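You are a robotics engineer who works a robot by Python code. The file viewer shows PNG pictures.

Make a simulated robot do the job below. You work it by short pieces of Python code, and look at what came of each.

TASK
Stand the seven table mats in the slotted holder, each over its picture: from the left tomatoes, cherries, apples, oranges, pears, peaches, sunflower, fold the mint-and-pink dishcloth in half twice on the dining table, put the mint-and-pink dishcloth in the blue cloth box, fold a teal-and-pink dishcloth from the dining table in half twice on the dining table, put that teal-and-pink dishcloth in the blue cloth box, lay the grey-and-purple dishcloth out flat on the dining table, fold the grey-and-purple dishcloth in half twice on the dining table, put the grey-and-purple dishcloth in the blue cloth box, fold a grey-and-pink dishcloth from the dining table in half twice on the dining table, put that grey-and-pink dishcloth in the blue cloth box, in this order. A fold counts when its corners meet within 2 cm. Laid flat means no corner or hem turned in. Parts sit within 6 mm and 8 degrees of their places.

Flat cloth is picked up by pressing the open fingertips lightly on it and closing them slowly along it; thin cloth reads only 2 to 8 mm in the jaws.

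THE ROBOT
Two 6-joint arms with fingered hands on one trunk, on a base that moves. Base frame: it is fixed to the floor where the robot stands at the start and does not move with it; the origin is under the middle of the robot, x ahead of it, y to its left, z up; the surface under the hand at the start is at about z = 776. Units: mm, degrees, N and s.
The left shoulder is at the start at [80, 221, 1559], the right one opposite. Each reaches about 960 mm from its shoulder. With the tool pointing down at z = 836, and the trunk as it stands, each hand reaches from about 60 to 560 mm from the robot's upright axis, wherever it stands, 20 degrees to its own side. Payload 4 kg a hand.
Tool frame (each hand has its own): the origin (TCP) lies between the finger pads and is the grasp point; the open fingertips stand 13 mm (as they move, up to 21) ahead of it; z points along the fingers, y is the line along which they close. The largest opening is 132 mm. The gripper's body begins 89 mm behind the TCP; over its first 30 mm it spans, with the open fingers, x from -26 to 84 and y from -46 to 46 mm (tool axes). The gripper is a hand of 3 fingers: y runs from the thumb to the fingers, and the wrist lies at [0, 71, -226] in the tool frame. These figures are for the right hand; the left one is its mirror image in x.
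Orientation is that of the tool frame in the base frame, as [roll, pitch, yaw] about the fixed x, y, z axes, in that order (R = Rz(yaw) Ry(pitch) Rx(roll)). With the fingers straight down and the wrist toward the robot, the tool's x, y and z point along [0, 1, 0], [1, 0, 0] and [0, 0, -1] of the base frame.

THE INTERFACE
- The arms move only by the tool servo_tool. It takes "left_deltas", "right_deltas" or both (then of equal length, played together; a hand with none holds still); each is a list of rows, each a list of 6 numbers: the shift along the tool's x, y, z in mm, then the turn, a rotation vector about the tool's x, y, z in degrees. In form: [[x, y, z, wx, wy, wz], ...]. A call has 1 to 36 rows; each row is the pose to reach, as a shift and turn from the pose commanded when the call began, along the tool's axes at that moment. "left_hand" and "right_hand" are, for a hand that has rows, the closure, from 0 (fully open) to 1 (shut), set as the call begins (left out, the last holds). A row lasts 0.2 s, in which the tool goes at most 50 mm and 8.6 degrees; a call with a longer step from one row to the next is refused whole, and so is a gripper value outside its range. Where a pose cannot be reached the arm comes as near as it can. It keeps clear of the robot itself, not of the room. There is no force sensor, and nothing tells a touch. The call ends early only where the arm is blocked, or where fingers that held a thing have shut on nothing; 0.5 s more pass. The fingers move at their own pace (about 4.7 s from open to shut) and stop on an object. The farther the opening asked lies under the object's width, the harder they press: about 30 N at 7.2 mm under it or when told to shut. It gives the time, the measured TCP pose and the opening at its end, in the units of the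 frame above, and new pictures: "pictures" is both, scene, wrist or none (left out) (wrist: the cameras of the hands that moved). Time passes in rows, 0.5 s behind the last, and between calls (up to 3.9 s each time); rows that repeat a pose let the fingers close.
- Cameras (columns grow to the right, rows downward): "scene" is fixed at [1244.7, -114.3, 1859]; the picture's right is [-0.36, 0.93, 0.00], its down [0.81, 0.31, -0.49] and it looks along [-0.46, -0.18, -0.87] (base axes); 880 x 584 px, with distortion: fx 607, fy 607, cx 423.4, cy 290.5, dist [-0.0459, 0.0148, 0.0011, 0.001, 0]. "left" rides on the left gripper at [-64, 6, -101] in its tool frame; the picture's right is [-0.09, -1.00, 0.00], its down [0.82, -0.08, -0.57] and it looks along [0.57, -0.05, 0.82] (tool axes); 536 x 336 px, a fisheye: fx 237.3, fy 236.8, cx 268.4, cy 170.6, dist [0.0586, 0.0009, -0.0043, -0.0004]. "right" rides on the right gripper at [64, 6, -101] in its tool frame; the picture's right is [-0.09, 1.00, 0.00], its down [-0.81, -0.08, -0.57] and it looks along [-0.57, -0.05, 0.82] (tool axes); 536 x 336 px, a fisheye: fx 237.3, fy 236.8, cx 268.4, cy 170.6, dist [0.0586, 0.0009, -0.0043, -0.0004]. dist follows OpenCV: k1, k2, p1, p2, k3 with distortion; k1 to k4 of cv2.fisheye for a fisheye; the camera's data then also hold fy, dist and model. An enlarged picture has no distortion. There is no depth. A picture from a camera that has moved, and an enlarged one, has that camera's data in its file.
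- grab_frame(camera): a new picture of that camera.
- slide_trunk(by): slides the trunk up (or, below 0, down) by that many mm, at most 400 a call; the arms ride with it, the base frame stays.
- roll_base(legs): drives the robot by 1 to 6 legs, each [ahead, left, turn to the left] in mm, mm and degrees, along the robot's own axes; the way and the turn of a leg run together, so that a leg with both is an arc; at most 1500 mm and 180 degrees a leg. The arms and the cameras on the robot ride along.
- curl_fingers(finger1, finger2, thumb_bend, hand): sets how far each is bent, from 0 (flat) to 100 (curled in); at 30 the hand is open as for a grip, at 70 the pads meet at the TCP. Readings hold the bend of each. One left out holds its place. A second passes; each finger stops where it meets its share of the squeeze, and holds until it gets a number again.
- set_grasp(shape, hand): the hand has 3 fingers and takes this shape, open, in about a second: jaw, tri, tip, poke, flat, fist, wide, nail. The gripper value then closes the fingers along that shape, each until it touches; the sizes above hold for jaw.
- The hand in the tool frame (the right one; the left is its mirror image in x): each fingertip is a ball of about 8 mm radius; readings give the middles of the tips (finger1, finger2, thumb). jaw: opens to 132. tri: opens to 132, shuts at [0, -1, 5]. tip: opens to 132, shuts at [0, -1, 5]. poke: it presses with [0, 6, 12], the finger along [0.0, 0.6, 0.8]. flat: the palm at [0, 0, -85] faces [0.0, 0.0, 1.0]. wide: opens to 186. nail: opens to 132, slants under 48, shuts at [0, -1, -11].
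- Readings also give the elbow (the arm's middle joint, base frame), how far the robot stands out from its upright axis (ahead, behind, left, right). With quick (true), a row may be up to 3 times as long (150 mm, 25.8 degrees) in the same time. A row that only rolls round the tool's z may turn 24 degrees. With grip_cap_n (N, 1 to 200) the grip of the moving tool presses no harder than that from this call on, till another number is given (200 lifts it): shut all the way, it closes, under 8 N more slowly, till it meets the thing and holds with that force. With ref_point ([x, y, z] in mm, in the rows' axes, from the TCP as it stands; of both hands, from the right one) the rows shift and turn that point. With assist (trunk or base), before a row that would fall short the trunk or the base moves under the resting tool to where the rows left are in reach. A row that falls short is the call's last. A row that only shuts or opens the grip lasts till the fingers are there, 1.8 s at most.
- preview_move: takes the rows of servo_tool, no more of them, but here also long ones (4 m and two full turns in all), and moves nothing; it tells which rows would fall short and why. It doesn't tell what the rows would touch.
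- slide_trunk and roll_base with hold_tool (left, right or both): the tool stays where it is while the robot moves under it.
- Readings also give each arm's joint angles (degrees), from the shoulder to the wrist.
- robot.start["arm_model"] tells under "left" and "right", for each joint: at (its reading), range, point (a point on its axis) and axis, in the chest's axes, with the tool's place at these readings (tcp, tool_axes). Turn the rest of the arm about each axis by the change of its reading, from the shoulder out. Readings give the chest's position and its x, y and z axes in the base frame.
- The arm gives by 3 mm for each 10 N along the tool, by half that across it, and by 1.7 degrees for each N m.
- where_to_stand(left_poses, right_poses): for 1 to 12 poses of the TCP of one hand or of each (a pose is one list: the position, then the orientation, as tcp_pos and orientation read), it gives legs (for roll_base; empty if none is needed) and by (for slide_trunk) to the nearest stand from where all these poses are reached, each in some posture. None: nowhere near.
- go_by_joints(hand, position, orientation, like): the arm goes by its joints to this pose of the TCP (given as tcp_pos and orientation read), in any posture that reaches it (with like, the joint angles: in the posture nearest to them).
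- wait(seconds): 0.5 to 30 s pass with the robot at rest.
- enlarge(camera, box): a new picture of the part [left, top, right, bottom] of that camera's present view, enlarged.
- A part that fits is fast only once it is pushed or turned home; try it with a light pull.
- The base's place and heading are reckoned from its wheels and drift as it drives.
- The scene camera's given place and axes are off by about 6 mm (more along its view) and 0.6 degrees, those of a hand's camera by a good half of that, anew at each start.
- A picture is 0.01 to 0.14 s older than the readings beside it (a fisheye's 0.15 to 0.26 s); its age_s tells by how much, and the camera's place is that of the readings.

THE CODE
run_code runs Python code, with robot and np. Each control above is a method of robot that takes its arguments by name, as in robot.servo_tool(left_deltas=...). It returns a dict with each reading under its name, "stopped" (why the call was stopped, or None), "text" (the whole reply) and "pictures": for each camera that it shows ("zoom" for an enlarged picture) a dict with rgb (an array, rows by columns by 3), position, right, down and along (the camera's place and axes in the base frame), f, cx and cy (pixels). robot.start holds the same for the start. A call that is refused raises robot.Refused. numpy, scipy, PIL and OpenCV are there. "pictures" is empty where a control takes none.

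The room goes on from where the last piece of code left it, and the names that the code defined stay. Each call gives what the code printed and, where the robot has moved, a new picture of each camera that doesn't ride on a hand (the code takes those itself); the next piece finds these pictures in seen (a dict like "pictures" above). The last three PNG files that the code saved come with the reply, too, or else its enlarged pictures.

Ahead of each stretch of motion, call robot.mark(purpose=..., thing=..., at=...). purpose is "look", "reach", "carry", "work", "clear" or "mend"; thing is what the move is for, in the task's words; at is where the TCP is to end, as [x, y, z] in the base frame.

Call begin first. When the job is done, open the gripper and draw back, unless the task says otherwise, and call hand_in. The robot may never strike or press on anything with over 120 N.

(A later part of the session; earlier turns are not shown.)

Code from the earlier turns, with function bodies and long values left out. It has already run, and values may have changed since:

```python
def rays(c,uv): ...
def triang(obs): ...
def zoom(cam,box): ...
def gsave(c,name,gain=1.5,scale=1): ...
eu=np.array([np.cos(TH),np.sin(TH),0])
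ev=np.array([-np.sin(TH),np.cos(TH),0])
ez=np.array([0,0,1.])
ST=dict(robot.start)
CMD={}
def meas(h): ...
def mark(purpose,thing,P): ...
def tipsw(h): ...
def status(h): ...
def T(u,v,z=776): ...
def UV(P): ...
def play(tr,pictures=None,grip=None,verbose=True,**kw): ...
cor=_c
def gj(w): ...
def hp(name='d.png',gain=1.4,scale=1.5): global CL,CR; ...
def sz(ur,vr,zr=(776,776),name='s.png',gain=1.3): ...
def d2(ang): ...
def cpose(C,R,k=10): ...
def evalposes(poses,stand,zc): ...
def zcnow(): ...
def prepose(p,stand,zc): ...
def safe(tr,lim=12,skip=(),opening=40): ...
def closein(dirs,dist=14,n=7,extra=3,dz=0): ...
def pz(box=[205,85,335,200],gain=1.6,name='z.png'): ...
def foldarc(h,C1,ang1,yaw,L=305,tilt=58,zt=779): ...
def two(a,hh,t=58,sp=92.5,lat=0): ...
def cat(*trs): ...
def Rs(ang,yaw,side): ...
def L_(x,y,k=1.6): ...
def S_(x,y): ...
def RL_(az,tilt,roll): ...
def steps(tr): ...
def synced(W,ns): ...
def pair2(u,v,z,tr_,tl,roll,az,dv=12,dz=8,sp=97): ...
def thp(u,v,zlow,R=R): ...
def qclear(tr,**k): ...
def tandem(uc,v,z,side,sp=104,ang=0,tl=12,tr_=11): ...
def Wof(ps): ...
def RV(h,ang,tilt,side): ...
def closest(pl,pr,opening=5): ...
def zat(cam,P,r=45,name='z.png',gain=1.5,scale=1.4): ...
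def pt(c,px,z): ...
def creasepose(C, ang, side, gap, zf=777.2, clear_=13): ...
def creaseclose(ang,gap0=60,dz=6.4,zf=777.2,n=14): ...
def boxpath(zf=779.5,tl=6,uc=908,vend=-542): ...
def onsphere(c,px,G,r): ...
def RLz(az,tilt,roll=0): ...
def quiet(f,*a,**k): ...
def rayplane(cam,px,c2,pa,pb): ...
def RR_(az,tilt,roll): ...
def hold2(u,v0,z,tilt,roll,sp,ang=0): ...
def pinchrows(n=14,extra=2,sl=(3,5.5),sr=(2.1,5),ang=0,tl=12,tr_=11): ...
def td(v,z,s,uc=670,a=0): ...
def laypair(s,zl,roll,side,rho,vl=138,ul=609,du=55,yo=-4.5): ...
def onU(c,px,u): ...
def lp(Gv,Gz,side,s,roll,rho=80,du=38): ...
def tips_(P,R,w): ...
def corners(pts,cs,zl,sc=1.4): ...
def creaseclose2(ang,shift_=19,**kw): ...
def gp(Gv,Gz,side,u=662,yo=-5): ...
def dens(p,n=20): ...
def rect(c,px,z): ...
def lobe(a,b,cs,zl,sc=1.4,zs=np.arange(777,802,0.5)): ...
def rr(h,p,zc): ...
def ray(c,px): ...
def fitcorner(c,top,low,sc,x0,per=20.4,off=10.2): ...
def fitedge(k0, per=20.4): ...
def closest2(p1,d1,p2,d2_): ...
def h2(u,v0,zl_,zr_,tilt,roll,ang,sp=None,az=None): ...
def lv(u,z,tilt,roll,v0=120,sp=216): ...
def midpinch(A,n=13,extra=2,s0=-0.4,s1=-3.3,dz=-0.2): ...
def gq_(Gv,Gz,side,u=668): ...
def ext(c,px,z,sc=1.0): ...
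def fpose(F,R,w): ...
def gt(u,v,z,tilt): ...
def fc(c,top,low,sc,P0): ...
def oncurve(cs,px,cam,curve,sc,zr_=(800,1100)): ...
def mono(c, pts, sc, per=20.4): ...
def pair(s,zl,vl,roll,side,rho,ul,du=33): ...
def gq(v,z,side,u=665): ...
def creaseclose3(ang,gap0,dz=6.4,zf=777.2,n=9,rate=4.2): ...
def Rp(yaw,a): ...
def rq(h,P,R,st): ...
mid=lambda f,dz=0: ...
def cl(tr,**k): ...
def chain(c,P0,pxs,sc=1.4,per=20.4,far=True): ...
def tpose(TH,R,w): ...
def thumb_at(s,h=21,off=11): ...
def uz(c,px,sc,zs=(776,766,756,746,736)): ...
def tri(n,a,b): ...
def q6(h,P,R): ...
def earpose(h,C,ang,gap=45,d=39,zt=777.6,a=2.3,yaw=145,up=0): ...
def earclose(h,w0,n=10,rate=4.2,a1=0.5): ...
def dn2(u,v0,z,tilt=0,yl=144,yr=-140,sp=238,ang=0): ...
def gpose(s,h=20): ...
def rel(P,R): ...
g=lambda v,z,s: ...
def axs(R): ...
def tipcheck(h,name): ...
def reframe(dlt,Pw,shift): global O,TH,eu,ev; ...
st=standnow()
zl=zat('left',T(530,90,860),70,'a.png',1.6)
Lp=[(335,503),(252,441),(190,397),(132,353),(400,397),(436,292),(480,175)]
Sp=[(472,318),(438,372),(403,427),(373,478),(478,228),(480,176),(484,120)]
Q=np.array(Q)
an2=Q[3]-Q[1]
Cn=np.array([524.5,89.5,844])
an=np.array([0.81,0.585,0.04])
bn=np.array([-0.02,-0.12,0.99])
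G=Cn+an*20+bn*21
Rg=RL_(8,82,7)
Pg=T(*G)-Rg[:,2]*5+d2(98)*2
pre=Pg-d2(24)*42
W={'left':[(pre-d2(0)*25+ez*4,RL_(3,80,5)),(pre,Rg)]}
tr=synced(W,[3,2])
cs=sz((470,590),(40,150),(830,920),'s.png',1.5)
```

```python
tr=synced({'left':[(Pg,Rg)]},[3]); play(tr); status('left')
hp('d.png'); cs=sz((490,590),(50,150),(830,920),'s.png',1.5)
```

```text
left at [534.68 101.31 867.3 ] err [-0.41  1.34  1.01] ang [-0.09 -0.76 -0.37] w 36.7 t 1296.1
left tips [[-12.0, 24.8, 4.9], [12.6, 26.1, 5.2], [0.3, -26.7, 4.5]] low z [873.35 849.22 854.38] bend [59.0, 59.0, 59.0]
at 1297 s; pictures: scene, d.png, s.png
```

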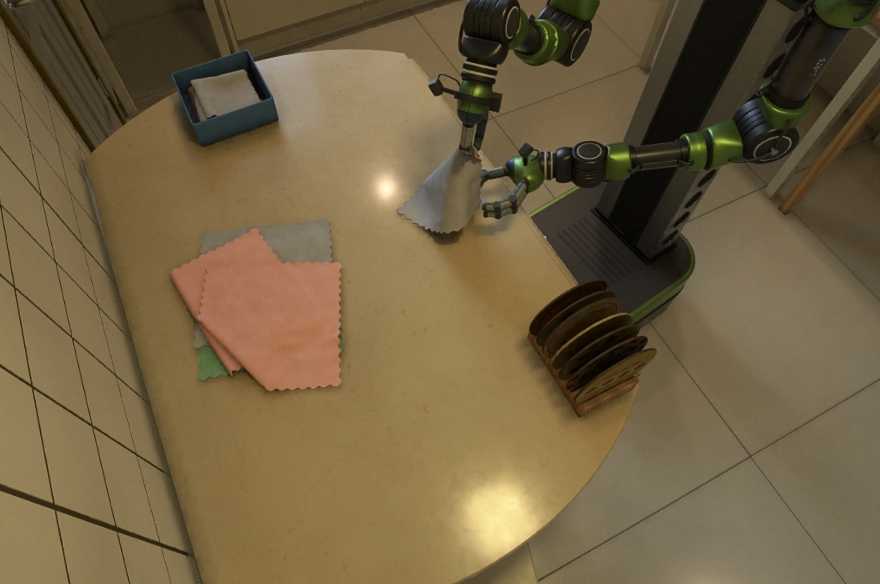

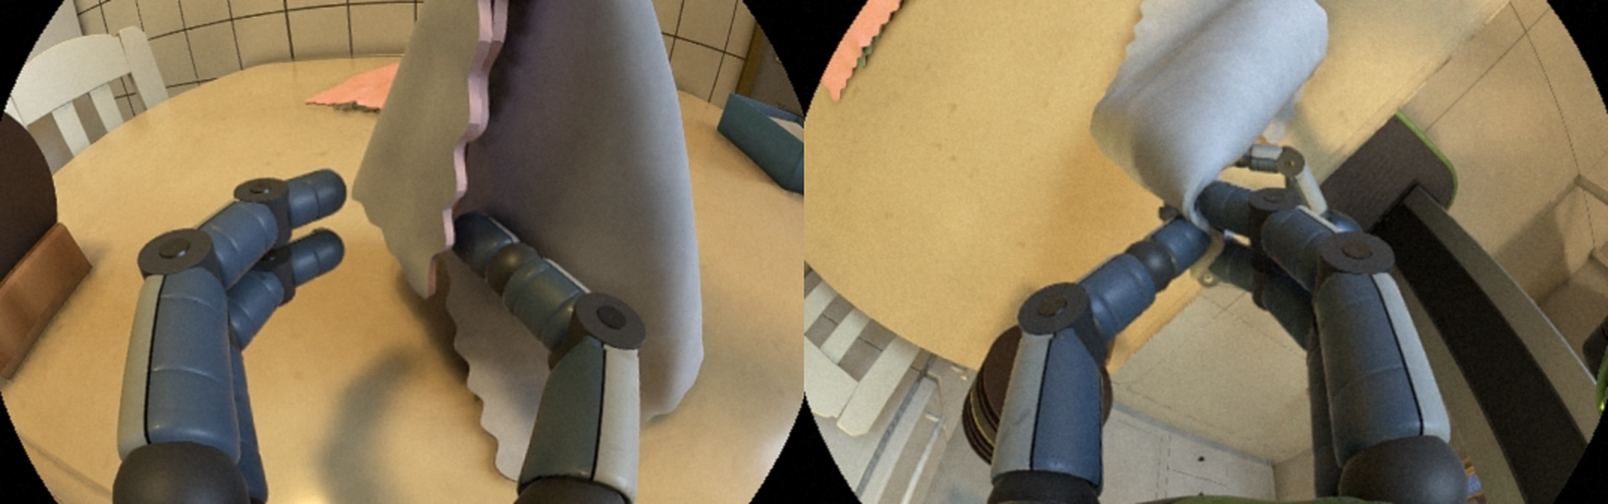

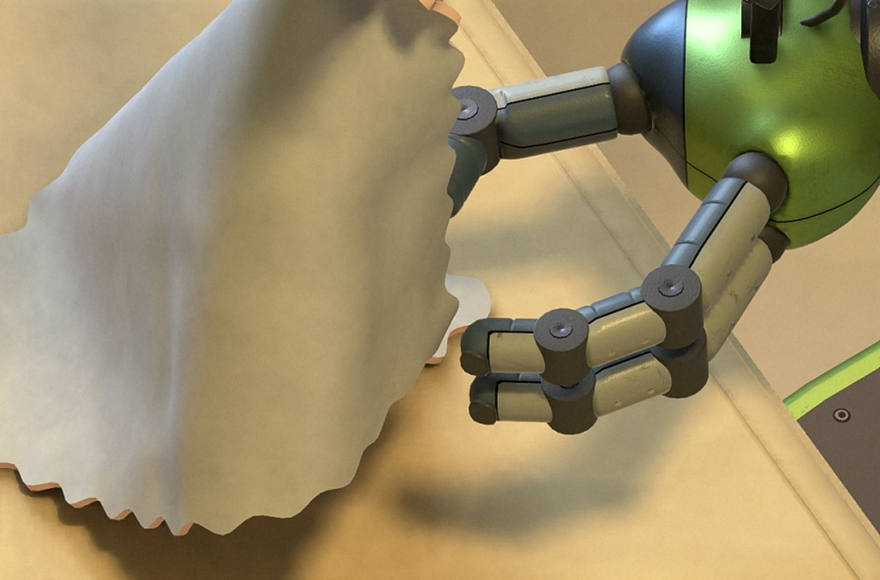

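```python
Pg2=Pg+Rg[:,2]*4
rows=[(Pg+Rg[:,2]*2,Rg)]+[(Pg2,Rg)]*8
play({'left':rows},grip={'left':1},grip_cap_n=12); status('left')
hp('d.png'); zl=zat('left',meas('left')[0],60,'a.png',1.8); cs=sz((490,590),(50,150),(830,920),'s.png',1.5)
```

```text
left at [538.65 101.63 866.3 ] err [-0.37  1.1   0.57] ang [-0.08 -0.64 -0.35] w 0.0 t 1299.1
left tips [[-12.7, 4.4, 7.2], [12.5, 5.6, 6.2], [0.5, -7.5, 4.8]] low z [870.39 845.84 855.33] bend [71.0, 71.0, 70.0]
at 1300 s; pictures: scene, d.png, a.png, s.png
```

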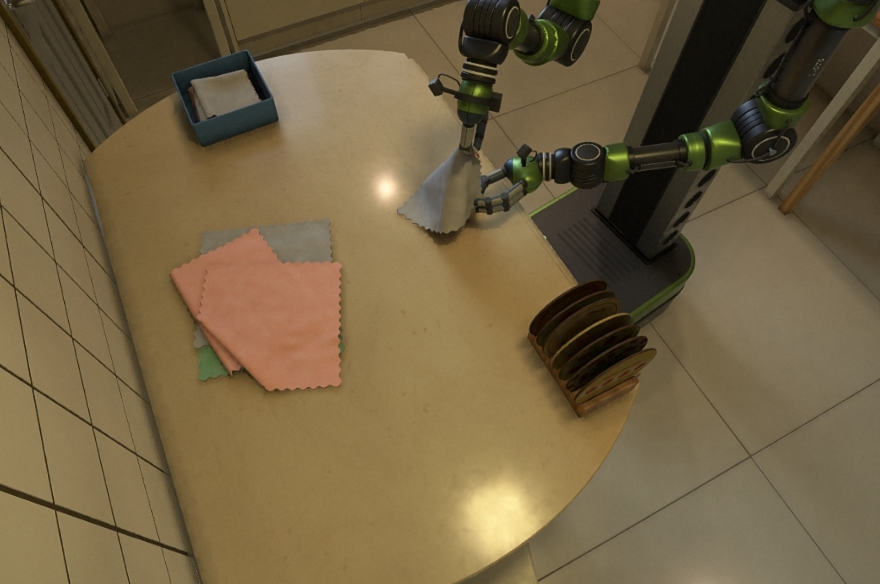

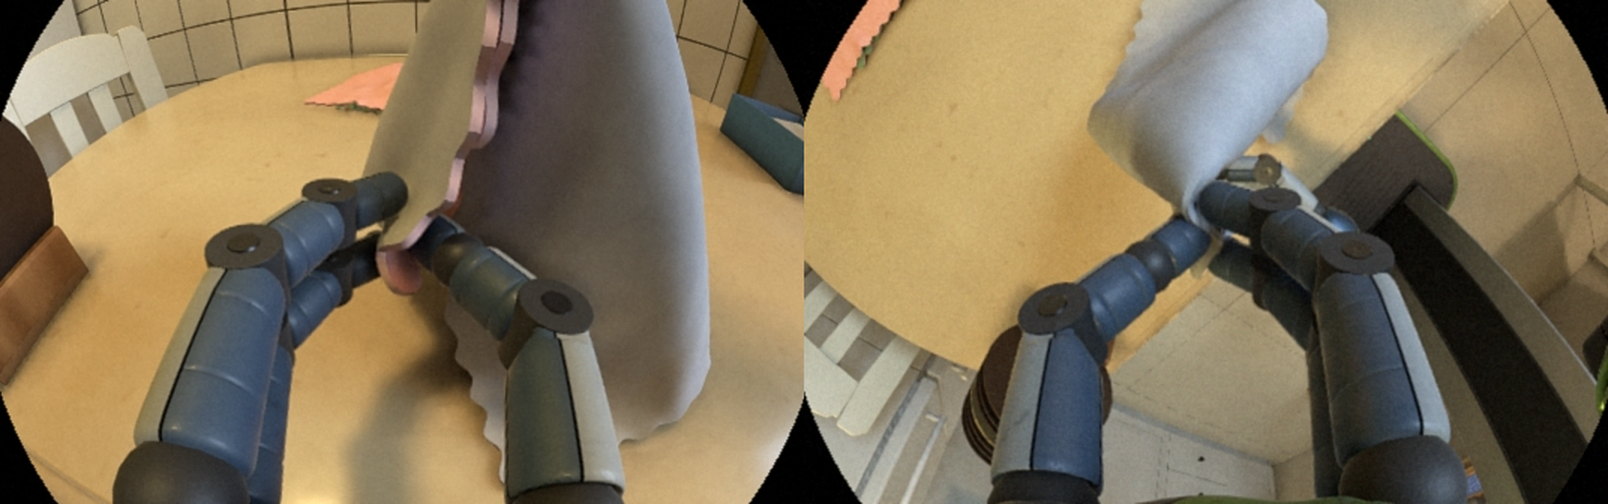

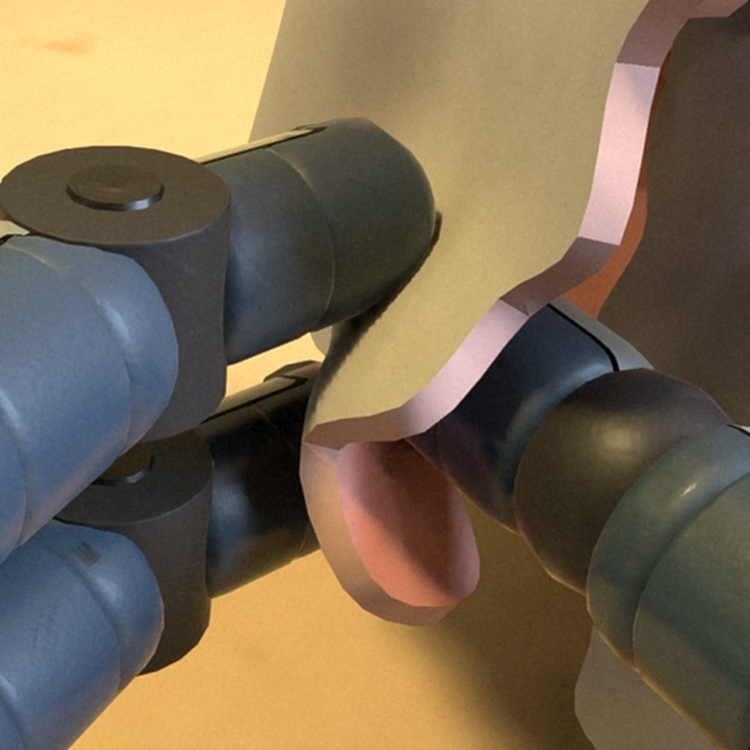

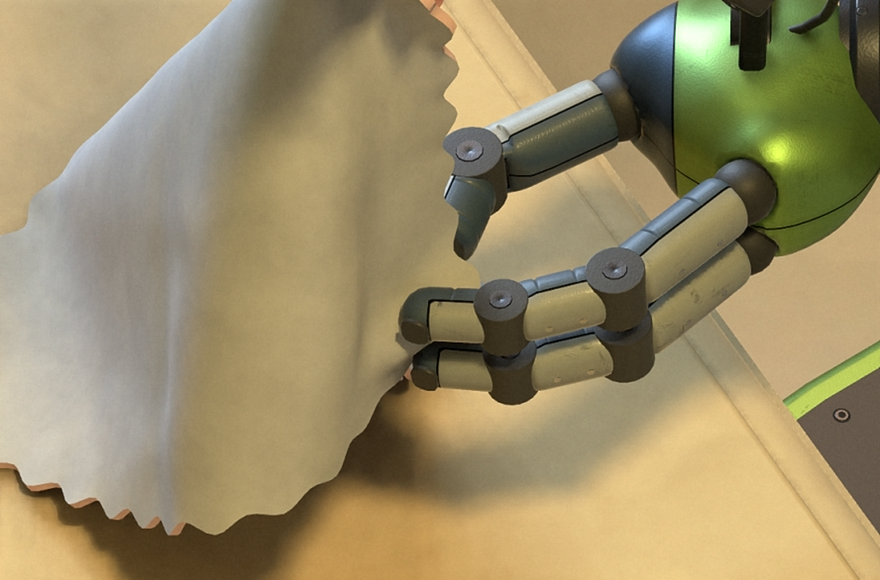

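```python
WL=[(T(560,138,905),RL_(2,82,22)),(T(582,158,975),RL_(-14,82,55)),(T(596,150,1045),RL_(-34,84,78)),(T(596,135,1095),RL_(-48,85,84))]
WR=[(T(545,62,1000),Rp(-130,0)),(T(535,48,1004),Rp(-124,0)),(T(530,55,1004),Rp(-126,0)),(T(540,70,1008),Rp(-130,0))]
tr=synced({'left':WL,'right':WR},[3,4,4,3])
print(len(tr['left']),[round(np.linalg.norm((a[0]+a[1][:,2]*5)-(b[0]+b[1][:,2]*5))) for a,b in zip(tr['left'],tr['right'])], np.linalg.norm(CMD['left'][0]+CMD['left'][1][:,2]*5-CMD['right'][0]-CMD['right'][1][:,2]*5))
print(safe(tr,lim=10,opening=10),{k:round(v) for k,v in cl(tr,opening=10).items() if v<90})
for p in WL: print(rq('left',UV(p[0]),p[1],st))
for p in WR: print(rq('right',UV(p[0]),p[1],st))
for a in (-55,-65,-75): print(a,rq('left',(596,130,1138),RL_(a,86,85),st))
for a in (-35,-20,0,20,40,60,75): print(a,rq('right',(570,110,900),RR_(a,82,0),st))
```

```text
17 [135, 128, 123, 119, 118, 120, 122, 123, 123, 121, 120, 120, 123, 126, 125, 125, 125] 138.7521719143826
clear: {'table left': 56, 'arms': 26}
True {'col left': 66, 'table left': 57, 'arms': 27}
[-21, -9, 100, 48, -32, 26]
[-11, -3, 110, 32, -68, 6]
[-6, 7, 112, 31, -86, -23]
[-4, 15, 111, 37, -96, -36]
[-15, 20, 110, 17, -93, 160]
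[-13, 19, 113, 22, -96, 155]
[-14, 18, 114, 20, -96, 157]
[-16, 20, 111, 16, -94, 161]
-55 [-2, 20, 109, 42, -102, -39]
-65 [-1, 25, 102, 47, -107, -48]
-75 [0, 30, 94, 50, -111, -56]
-35 None
-20 None
0 [-31, -7, 92, 43, -2, 52]
20 [-17, -8, 93, 86, -36, 6]
40 [-5, -2, 87, 85, -67, 3]
60 [2, 9, 74, 84, -93, -2]
75 [3, 20, 59, 80, -108, -9]
at 1300 s; pictures: none, as the robot has not moved
```

```python
mark('work','grey-and-pink dishcloth',WL[-1][0])
play(tr); status('left'); status('right')
hp('d.png'); cs=sz((480,680),(-20,220),(776,1110),'s.png',1.4)
```

```text
left at [ 592.35  136.68 1096.  ] err [-3.65  1.68  1.  ] ang [-0.42  0.    0.58] w 0.0 t 1304.0
right at [ 539.6    70.19 1009.6 ] err [-0.4   0.19  1.6 ] ang [ 0.1   0.3  -0.18] w 0.0 t 1304.0
left tips [[-12.7, 4.4, 7.2], [12.4, 4.7, 6.3], [0.5, -7.5, 4.8]] low z [1092.99 1090.99 1079.13] bend [71.0, 71.0, 70.0]
right tips [[12.0, 5.5, 6.0], [-12.0, 6.1, 6.5], [-0.5, -8.7, 4.6]] low z [995.65 995.03 996.01] bend [71.0, 71.0, 70.0]
at 1305 s; pictures: scene, d.png, s.png
```

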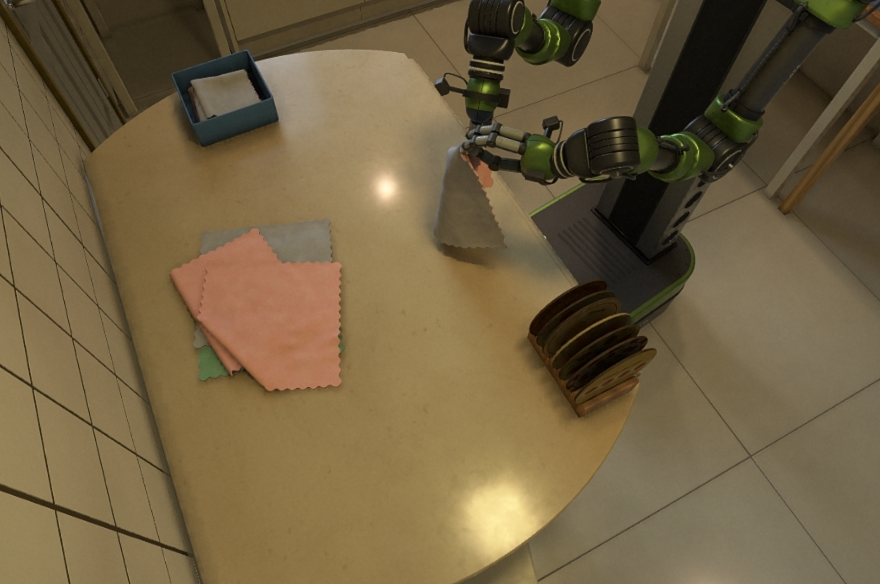

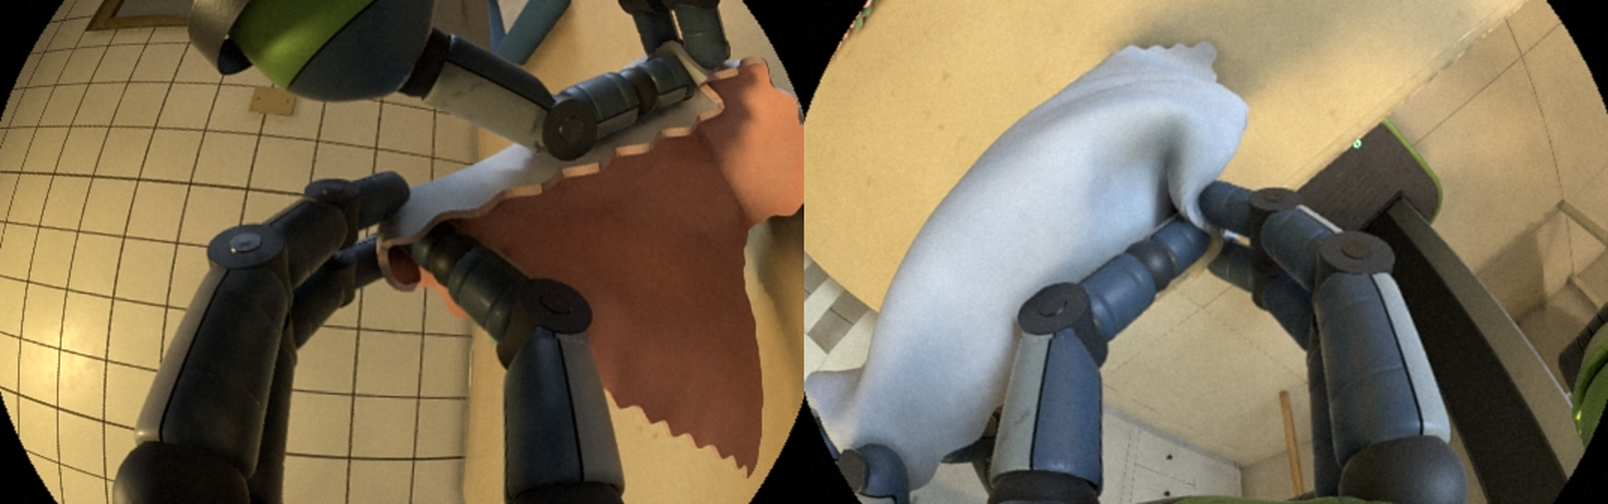

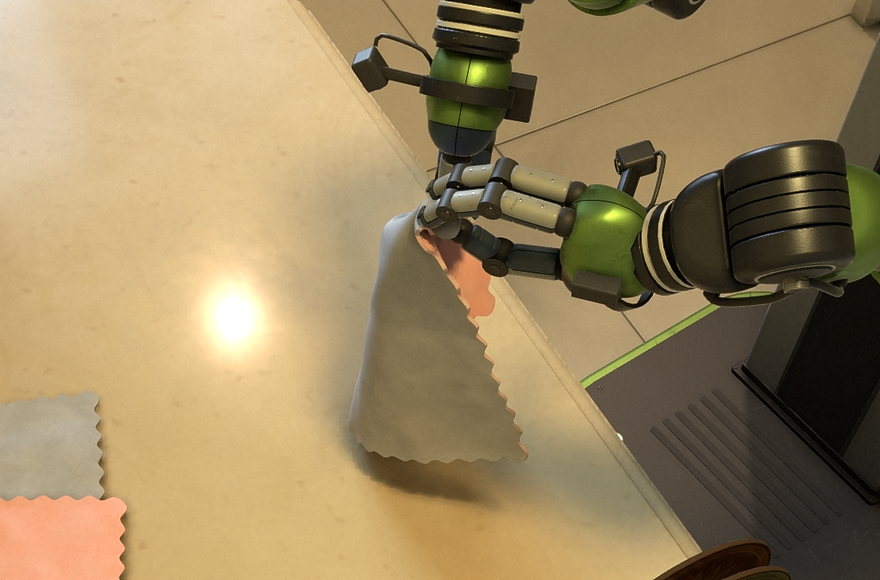

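```python
L0=CMD['left']; R0=CMD['right']
WL=[L0,(T(598,140,1112),RL_(-50,85,84)),(T(598,142,1134),RL_(-52,86,85)),(T(598,142,1134),RL_(-52,86,85))]
WR=[(R0[0]+ez*3,R0[1]),(T(515,30,1022),Rp(-122,0)),(T(490,5,975),RR_(-5,38,0)),(T(470,25,925),RR_(24,74,0))]
tr=synced({'left':WL,'right':WR},[5,2,5,5])
print(len(tr['left']),safe(tr,lim=10,opening=36),{k:round(v) for k,v in cl(tr,opening=36).items() if v<90})
for p in tr['right'][6::2]: print(rq('right',UV(p[0]),p[1],st))
```

```text
clear: {'col right': 32, 'arms': 17}
22 True {'col right': 33, 'arms': 18}
[-12, 18, 118, 22, -100, 156]
[-11, 15, 122, 26, -102, 147]
[-13, 8, 127, 23, -97, 135]
[-15, -2, 132, 19, -85, 121]
[-16, -11, 133, 21, -72, 106]
[-14, -18, 131, 31, -59, 85]
[-9, -24, 126, 51, -51, 55]
[-4, -26, 119, 71, -54, 26]
at 1305 s; pictures: none, as the robot has not moved
```

```python
mark('reach','grey-and-pink dishcloth',WR[-1][0])
play(tr,grip={'right':gj(40)}); status('left')
```

```text
left at [ 594.37  143.13 1135.7 ] err [-3.63  1.13  1.7 ] ang [-0.49 -0.22  0.7 ] w 0.0 t 1310.2
right at [469.63  24.56 925.3 ] err [-0.37 -0.44  0.3 ] ang [0.09 0.   0.09] w 40.6 t 1310.2
left tips [[-12.7, 4.4, 7.2], [12.4, 4.7, 6.3], [0.3, -7.4, 4.6]] low z [1132.59 1131.06 1119.03] bend [71.0, 71.0, 70.0]
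at 1310 s; pictures: scene
```

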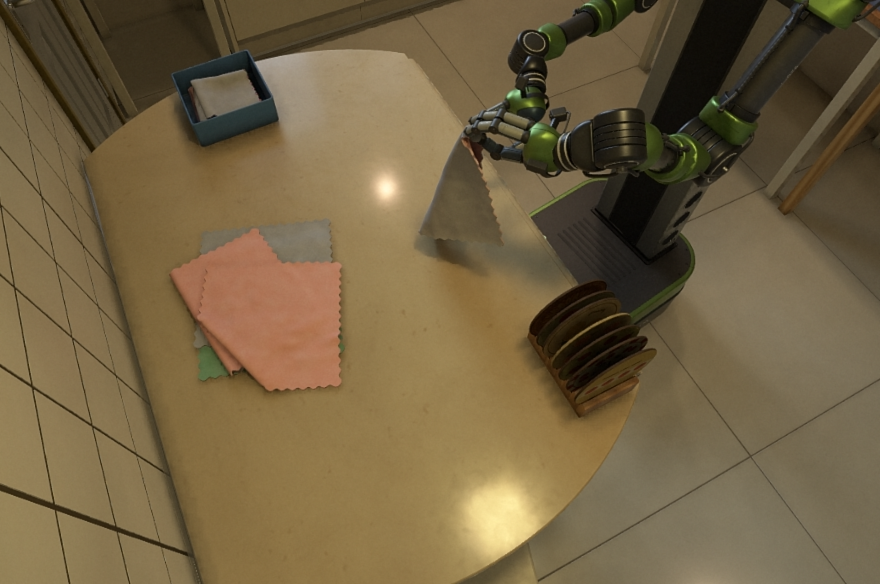

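```python
hp('d.png'); cs=sz((500,680),(40,240),(776,1140),'s.png',1.4)
```

```text
at 1312 s; pictures: d.png, s.png
```

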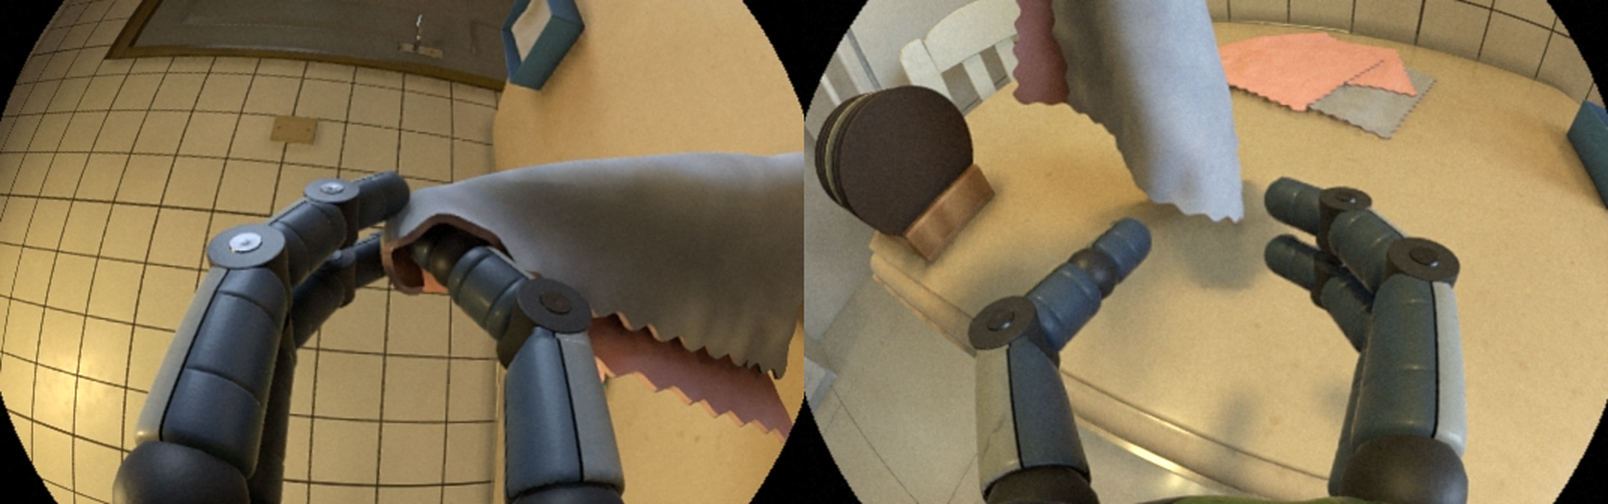

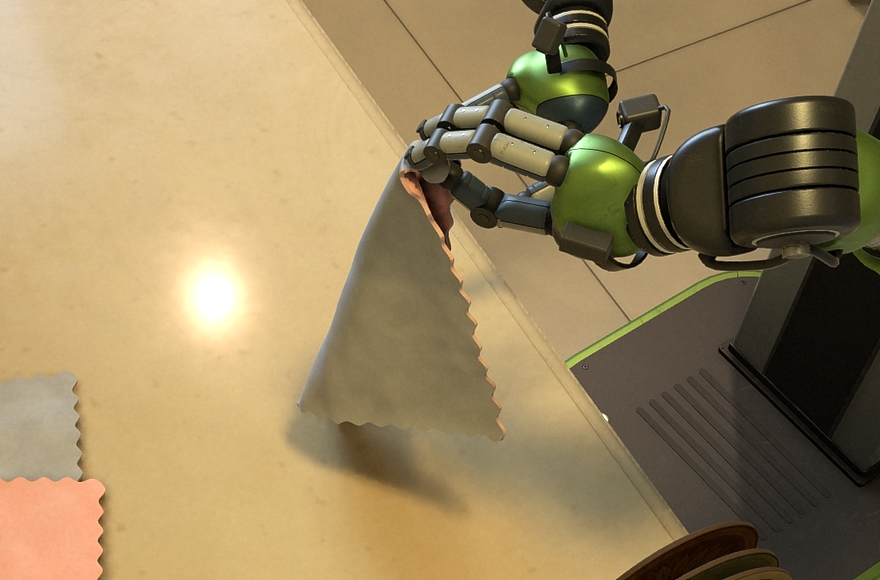

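```python
z=zoom('right',[125,0,265,140]); gsave(z,'a.png',1.5,1.4); zr=cor(z,'right')
z=zoom('left',[416,180,536,300]); gsave(z,'b.png',2.0,1.4); zl=cor(z,'left')
print(UV(zr['position']),UV(zl['position']))
```

```text
[ 396.89  -12.76 1017.81] [ 484.49  183.31 1151.04]
at 1317 s; pictures: a.png, b.png
```

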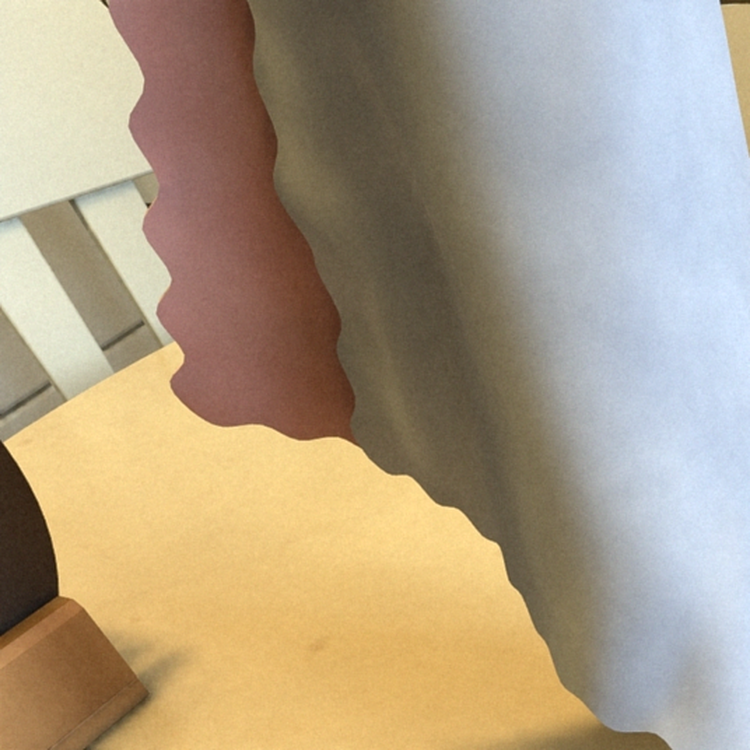

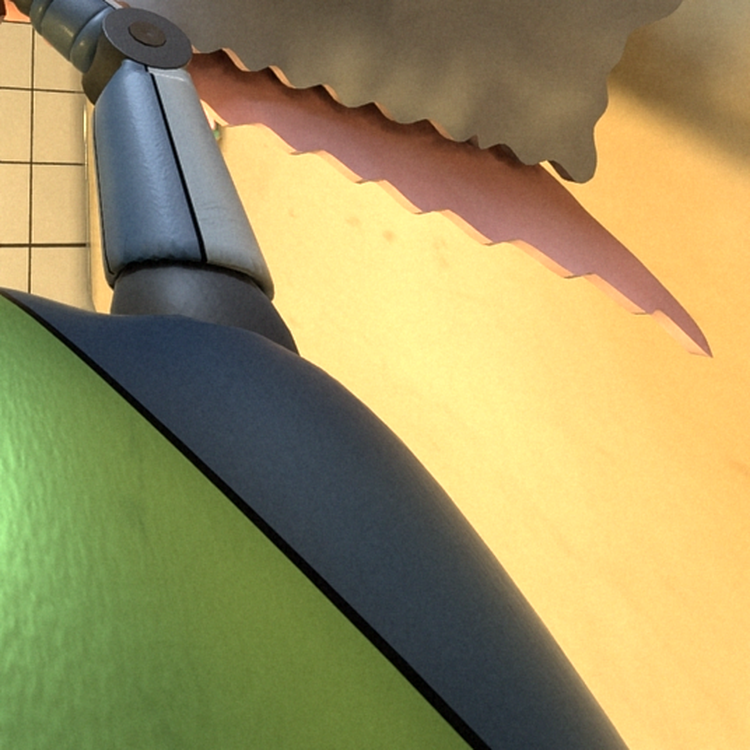

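```python
print(UV(triang([(zr,np.array((185,405))/1.4),(zl,np.array((710,355))/1.4)])[0]))
Rp_=[(375,464),(440,506),(485,540),(515,587)]; Lp_=[(592,178),(607,105),(622,60),(650,28),(680,5)]
for a in Rp_:
    print(a,[(b,UV(P).round(0).tolist(),round(res[0]*2,1)) for b in Lp_ for P,res in [triang([(zr,np.array(a)/1.4),(zl,np.array(b)/1.4)])] if res[0]<7])
for v in (140,60,0):
    print(v,[(a,rq('left',(596,v,1134),RL_(a,86,85),st)) for a in (-10,10,25,40)])
```

```text
[575.74 246.18 915.04]
(375, 464) [((592, 178), [594.0, 203.0, 893.0], np.float64(2.3)), ((607, 105), [575.0, 178.0, 908.0], np.float64(8.9)), ((622, 60), [565.0, 164.0, 916.0], np.float64(11.6)), ((650, 28), [556.0, 155.0, 921.0], np.float64(10.9)), ((680, 5), [549.0, 149.0, 925.0], np.float64(9.2))]
(440, 506) [((592, 178), [607.0, 203.0, 870.0], np.float64(5.5)), ((607, 105), [586.0, 176.0, 888.0], np.float64(2.5)), ((622, 60), [574.0, 161.0, 898.0], np.float64(5.9)), ((650, 28), [564.0, 151.0, 905.0], np.float64(5.5)), ((680, 5), [556.0, 145.0, 909.0], np.float64(3.8))]
(485, 540) [((592, 178), [619.0, 203.0, 849.0], np.float64(10.8)), ((607, 105), [595.0, 174.0, 871.0], np.float64(1.7)), ((622, 60), [581.0, 159.0, 882.0], np.float64(2.3)), ((650, 28), [570.0, 148.0, 891.0], np.float64(2.1)), ((680, 5), [562.0, 142.0, 896.0], np.float64(0.5))]
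(515, 587) [((592, 178), [629.0, 205.0, 823.0], np.float64(9.4)), ((607, 105), [602.0, 174.0, 849.0], np.float64(0.2)), ((622, 60), [587.0, 157.0, 864.0], np.float64(4.3)), ((650, 28), [575.0, 147.0, 874.0], np.float64(3.9)), ((680, 5), [566.0, 140.0, 880.0], np.float64(2.2))]
140 [(-10, [-21, 9, 126, 1, -89, 6]), (10, [-32, 12, 122, -21, -91, 28]), (25, [-38, 17, 114, -34, -96, 43]), (40, [-42, 23, 104, -43, -102, 56])]
60 [(-10, [-33, 12, 121, -7, -88, 14]), (10, [-42, 17, 114, -27, -92, 36]), (25, [-47, 23, 105, -38, -98, 50]), (40, [-49, 30, 93, -46, -104, 64])]
0 [(-10, [-40, 16, 116, -13, -87, 20]), (10, [-48, 21, 107, -31, -92, 41]), (25, [-52, 28, 97, -41, -98, 56]), (40, [-54, 36, 83, -47, -103, 70])]
at 1317 s; pictures: none, as the robot has not moved
```

```python
for az in (0,10,20):
    print(az,[(ro,rq('left',(615,100,1134),RL_(az,92,ro),st)) for ro in (110,130,150,170)])
WL=[(T(608,122,1136),RL_(-22,89,112)),(T(615,100,1136),RL_(10,92,145))]
tr=synced({'left':WL},[6,7]); print(len(tr['left']),safe(tr,lim=10,opening=36),{k:round(v) for k,v in cl(tr,opening=36).items() if v<90})
```

```text
0 [(110, [-36, 12, 115, -34, -83, 8]), (130, [-39, 13, 112, -49, -84, -2]), (150, [-40, 13, 109, -64, -81, -12]), (170, [-41, 12, 106, -77, -77, -21])]
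10 [(110, [-40, 16, 111, -43, -89, 18]), (130, [-42, 17, 107, -57, -92, 6]), (150, [-43, 17, 103, -71, -91, -6]), (170, [-44, 17, 99, -84, -88, -17])]
20 [(110, [-43, 20, 104, -51, -96, 27]), (130, [-44, 22, 99, -63, -99, 13]), (150, [-45, 22, 95, -76, -100, 0]), (170, [-46, 22, 91, -88, -99, -14])]
clear: {'col right': 32}
13 True {'col right': 33, 'arms': 63}
at 1317 s; pictures: none, as the robot has not moved
```

```python
mark('work','grey-and-pink dishcloth',WL[-1][0])
play(tr); status('left')
```

```text
left at [ 611.24  101.84 1136.8 ] err [-3.76  1.84  0.8 ] ang [-0.49  0.33 -0.33] w 0.0 t 1320.6
left tips [[-12.7, 4.4, 7.2], [12.4, 4.7, 6.3], [0.3, -7.4, 4.6]] low z [1121.31 1141.9  1123.97] bend [71.0, 71.0, 70.0]
at 1321 s; pictures: scene
```

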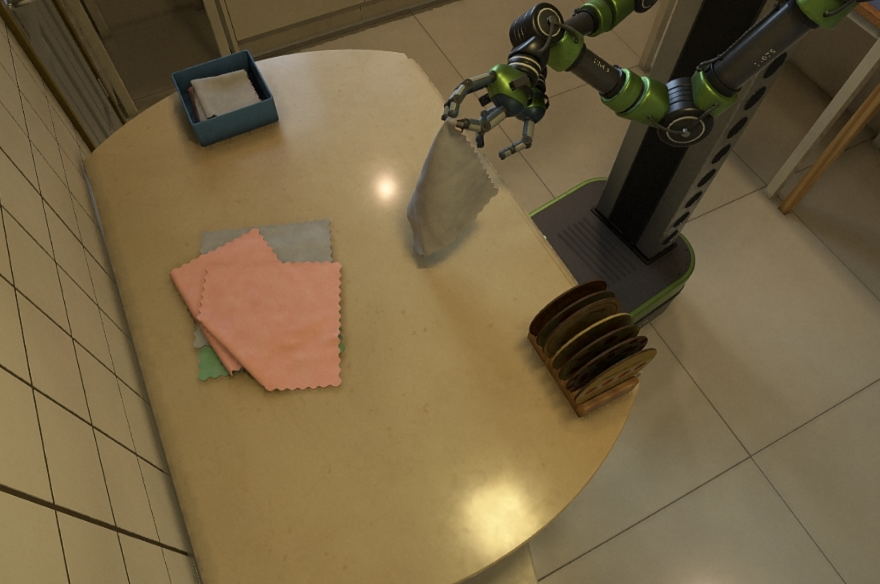

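```python
hp('d.png'); cs=sz((480,700),(0,200),(776,1140),'s.png',1.4)
zr=zat('right',T(545,100,900),70,'a.png',1.5)
```

```text
at 1321 s; pictures: d.png, s.png, a.png
```

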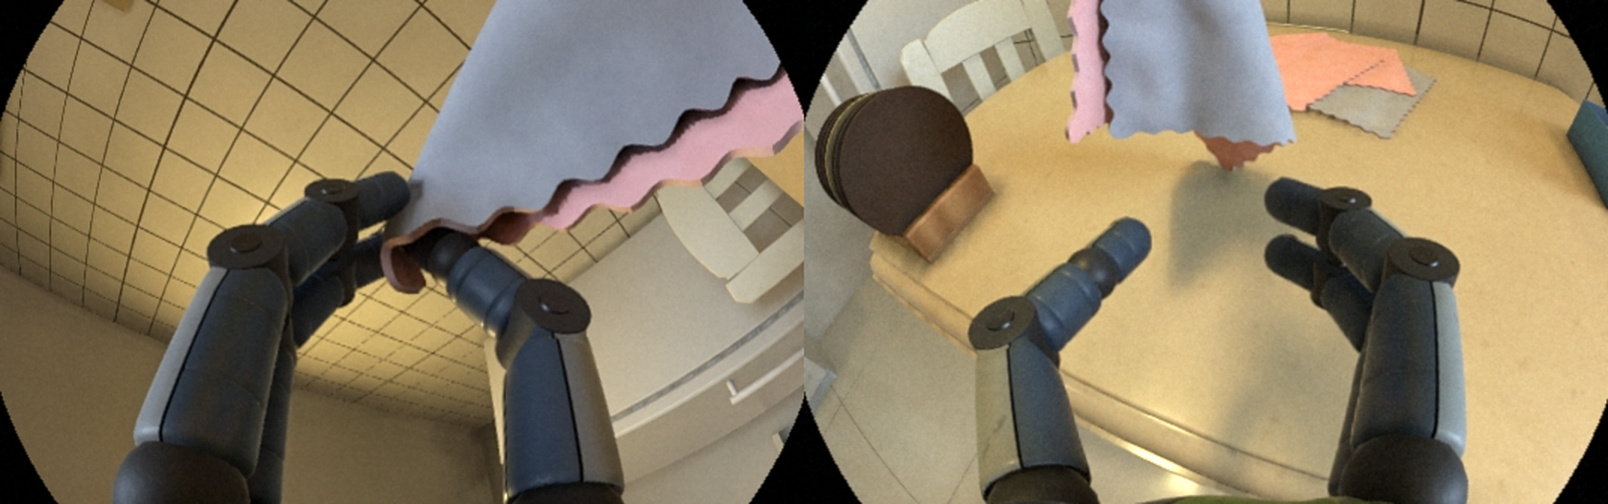

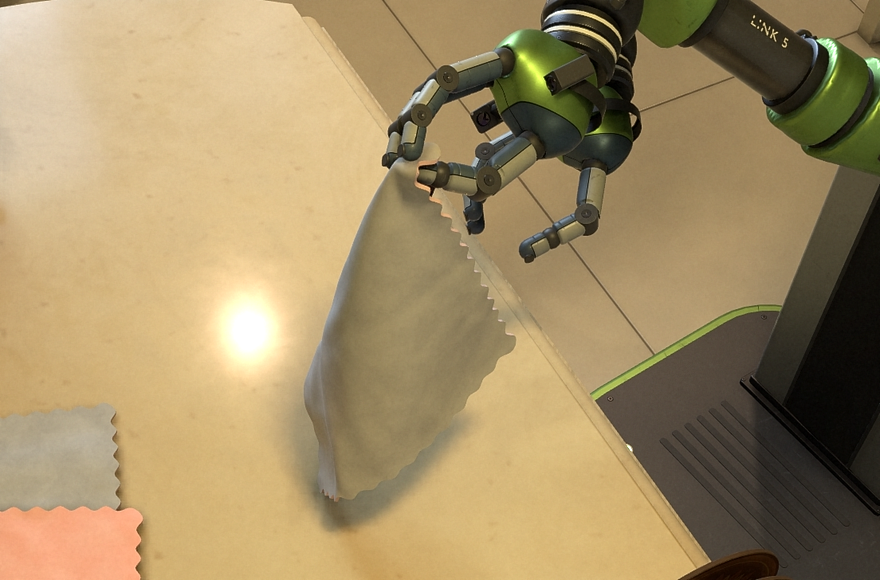

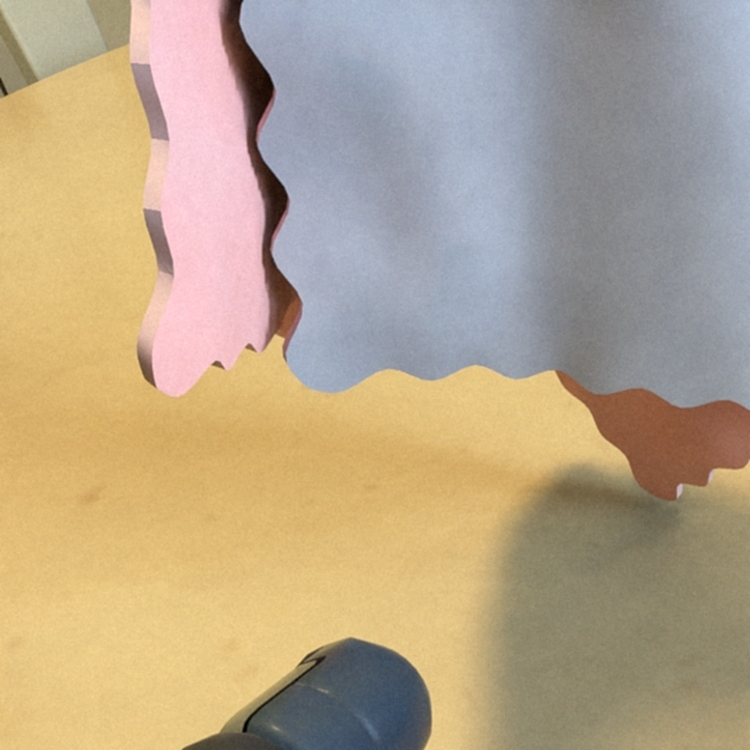

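```python
P3,res=triang([(zr,np.array((160,385))/1.4),(cs,np.array((514,343.)))]); print('C3',UV(P3),res)
print(chain(zr,P3,[(222,368),(258,350)]))
# B edge: crests in the right camera, depth from their spacing
Bc=[(285,352),(272,250),(258,140),(240,15)]; Ac=[(330,391),(432,380),(520,378)]
o=np.array(zr['position']); D=[rays(zr,np.array(p)/1.4)[0] for p in Bc]; tip=tipsw('left').mean(0)
for t in range(190,270,10):
    P=o+D[0]*t; b=tip-P; L=np.linalg.norm(b); b/=L
    s=[]
    for d in D[1:]:
        x=np.linalg.lstsq(np.stack([b,-d],1),o-P,rcond=None)[0]; s.append(round(x[0],1))
    print(t,UV(P).round(0),round(L),s)
```

```text
C3 [520.08 132.98 919.06] [np.float64(0.15091476124293773), np.float64(0.15091476124288805)]
[[539. 136. 911.]
 [556. 143. 904.]]
190 [520. 102. 930.] 229 [np.float64(14.8), np.float64(29.5), np.float64(44.6)]
200 [527. 108. 925.] 231 [np.float64(15.7), np.float64(31.0), np.float64(46.8)]
210 [533. 114. 921.] 233 [np.float64(16.5), np.float64(32.7), np.float64(49.1)]
220 [540. 120. 916.] 235 [np.float64(17.4), np.float64(34.3), np.float64(51.4)]
230 [546. 126. 912.] 238 [np.float64(18.4), np.float64(36.1), np.float64(53.9)]
240 [552. 132. 907.] 241 [np.float64(19.4), np.float64(37.9), np.float64(56.5)]
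250 [559. 138. 902.] 245 [np.float64(20.4), np.float64(39.8), np.float64(59.1)]
260 [565. 144. 898.] 249 [np.float64(21.5), np.float64(41.8), np.float64(61.9)]
at 1321 s; pictures: none, as the robot has not moved
```

```python
PB=o+D[0]*251
fc(zr,[(285,352),(272,250),(258,140),(240,15)],[(330,391),(432,380),(520,378)],1.4,PB)
print(chain(zr,PB,[(330,391)],per=14)); PA=T(*chain(zr,PB,[(330,391)],per=14)[0])
print(chain(zr,PA,[(432,380),(520,378),(600,393),(690,408)],per=19.8))
for v in (130,90,50,10):
    print(v,[(a,(rq('right',(560,v,915),RR_(a,72,0),st) or [0]*6)[3:]) for a in (-25,-15,-5,5,15)])
for v in (100,50,0):
    print(v,[(a,(rq('left',(615,v,1136),RL_(a,92,145),st) or [0]*6)) for a in (30,45,55)])
```

```text
(np.float64(2.12), [557.0, 139.0, 894.0], [0.05, -0.21, 0.98], [0.62, -0.76, -0.19], -51)
(np.float64(2.83), [554.0, 136.0, 895.0], [0.55, 0.23, 0.8], [0.28, -0.96, 0.09], -74)
(np.float64(10.23), [595.0, 168.0, 872.0], [0.23, 0.01, 0.97], [0.35, -0.93, -0.07], -69)
[[565. 135. 890.]]
[[577. 116. 888.]
 [586.  98. 886.]
 [597.  84. 878.]
 [602.  63. 874.]]
130 [(-25, [-64, -40, 169]), (-15, [-51, -29, 155]), (-5, [-23, -20, 126]), (5, [24, -20, 77]), (15, [53, -31, 47])]
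90 [(-25, [-60, -37, 165]), (-15, [-45, -26, 148]), (-5, [-9, -18, 111]), (5, [37, -23, 64]), (15, [59, -36, 40])]
50 [(-25, [-57, -33, 161]), (-15, [-36, -22, 139]), (-5, [9, -18, 92]), (5, [49, -27, 52]), (15, [64, -42, 34])]
10 [(-25, [-51, -29, 155]), (-15, [-23, -19, 125]), (-5, [29, -20, 72]), (5, [57, -32, 42]), (15, [68, -48, 30])]
100 [(30, [-46, 28, 87, -76, -109, 9]), (45, [0, 0, 0, 0, 0, 0]), (55, [0, 0, 0, 0, 0, 0])]
50 [(30, [-50, 33, 78, -76, -112, 14]), (45, [0, 0, 0, 0, 0, 0]), (55, [0, 0, 0, 0, 0, 0])]
0 [(30, [0, 0, 0, 0, 0, 0]), (45, [0, 0, 0, 0, 0, 0]), (55, [0, 0, 0, 0, 0, 0])]
at 1321 s; pictures: none, as the robot has not moved
```

```python
cs=sz((500,580),(100,170),(890,990),'s.png',1.5)
zr=zat('right',T(530,130,930),50,'a.png',1.4)
```

```text
at 1321 s; pictures: s.png, a.png
```

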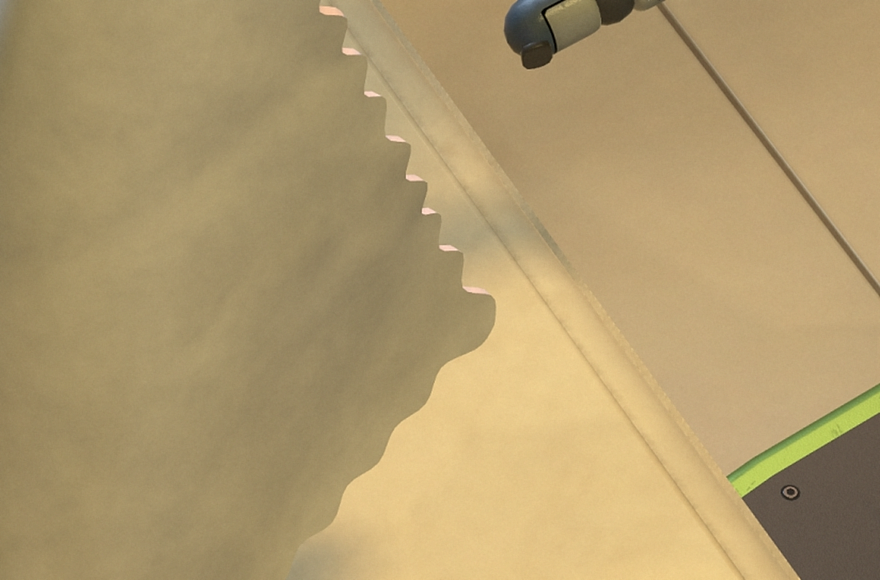

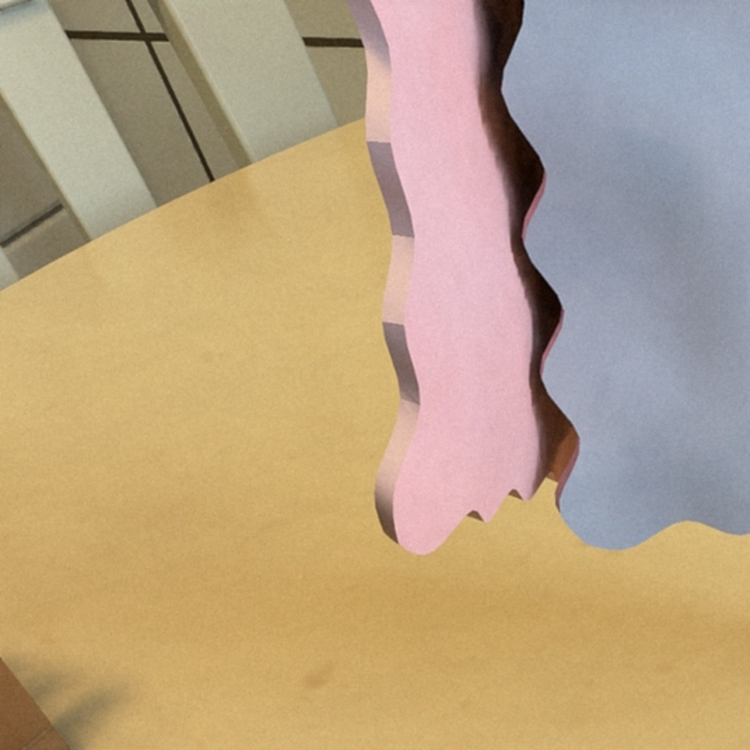

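```python
Rp_=[(420,554),(483,521),(524,498),(385,490),(393,322),(378,142)]
Sp=[(483,341),(425,403),(376,465),(496,305),(462,256),(440,218)]
Q=[]
for a,b in zip(Rp_,Sp):
    P,res=triang([(zr,np.array(a)/1.4),(cs,np.array(b,float))]); Q.append(UV(P)); print(a,UV(P).round(1),np.round(res,1))
Q=np.array(Q)
an=Q[2]-Q[0]; an/=np.linalg.norm(an); bn=Q[5]-Q[3]; bn/=np.linalg.norm(bn); print(an,bn,an@bn,np.degrees(np.arctan2(an[1],an[0])))
Cn=0.5*(Q[0]-an*9.5+Q[3]-bn*9.5); print(Cn,Q[0]-an*9.5,Q[3]-bn*9.5)
G=Cn+an*19+bn*21; print(G,axs(RR_(18,68,-12)),rq('right',G,RR_(18,68,-12),st))
```

```text
(420, 554) [523.4 135.4 914.2] [0.6 0.6]
(483, 521) [543.7 141.7 906.6] [0.6 0.6]
(524, 498) [561.9 149.1 899.1] [0.6 0.6]
(385, 490) [520.6 134.  926.1] [1.1 1.1]
(393, 322) [529.9 129.1 945.5] [0.7 0.7]
(378, 142) [537.9 128.2 963.7] [0.7 0.7]
[ 0.88  0.31 -0.35] [ 0.42 -0.14  0.9 ] 0.011359747848098302 19.570459189637344
[515.8  133.9  917.57] [514.97 132.45 917.54] [516.63 135.34 917.61]
[541.31 136.94 929.85] [[0.41, -0.08, 0.91], [0.23, -0.95, -0.19], [0.88, 0.29, -0.37]] [-25, -9, 106, 57, -30, 56]
at 1321 s; pictures: none, as the robot has not moved
```

```python
Rg=RR_(19,68,-11); Pg=T(*G)-Rg[:,2]*5; pre=Pg-Rg[:,2]*46
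tr=synced({'right':[(pre-ev*30-eu*12,RR_(20,70,-8)),(pre,Rg),(Pg,Rg)]},[3,2,3]); print(safe(tr,lim=10,opening=36),{k:round(v) for k,v in cl(tr,opening=36).items() if v<90})
mark('reach','grey-and-pink dishcloth',Pg)
play(tr,grip={'right':gj(34)}); status('right')
hp('d.png'); cs=sz((490,580),(90,170),(890,990),'s.png',1.5)
```

```text
clear: {'col right': 40, 'arms': 12}
True {'col right': 40, 'arms': 12}
right at [536.57 135.57 932.1 ] err [-0.35  0.13  0.37] ang [-0.08 -0.11  0.05] w 33.1 t 1323.9
right tips [[12.4, 24.9, 4.6], [-11.9, 24.6, 6.3], [-0.7, -25.6, 4.1]] low z [929.23 906.55 925.46] bend [60.0, 59.0, 60.0]
at 1325 s; pictures: scene, d.png, s.png
```

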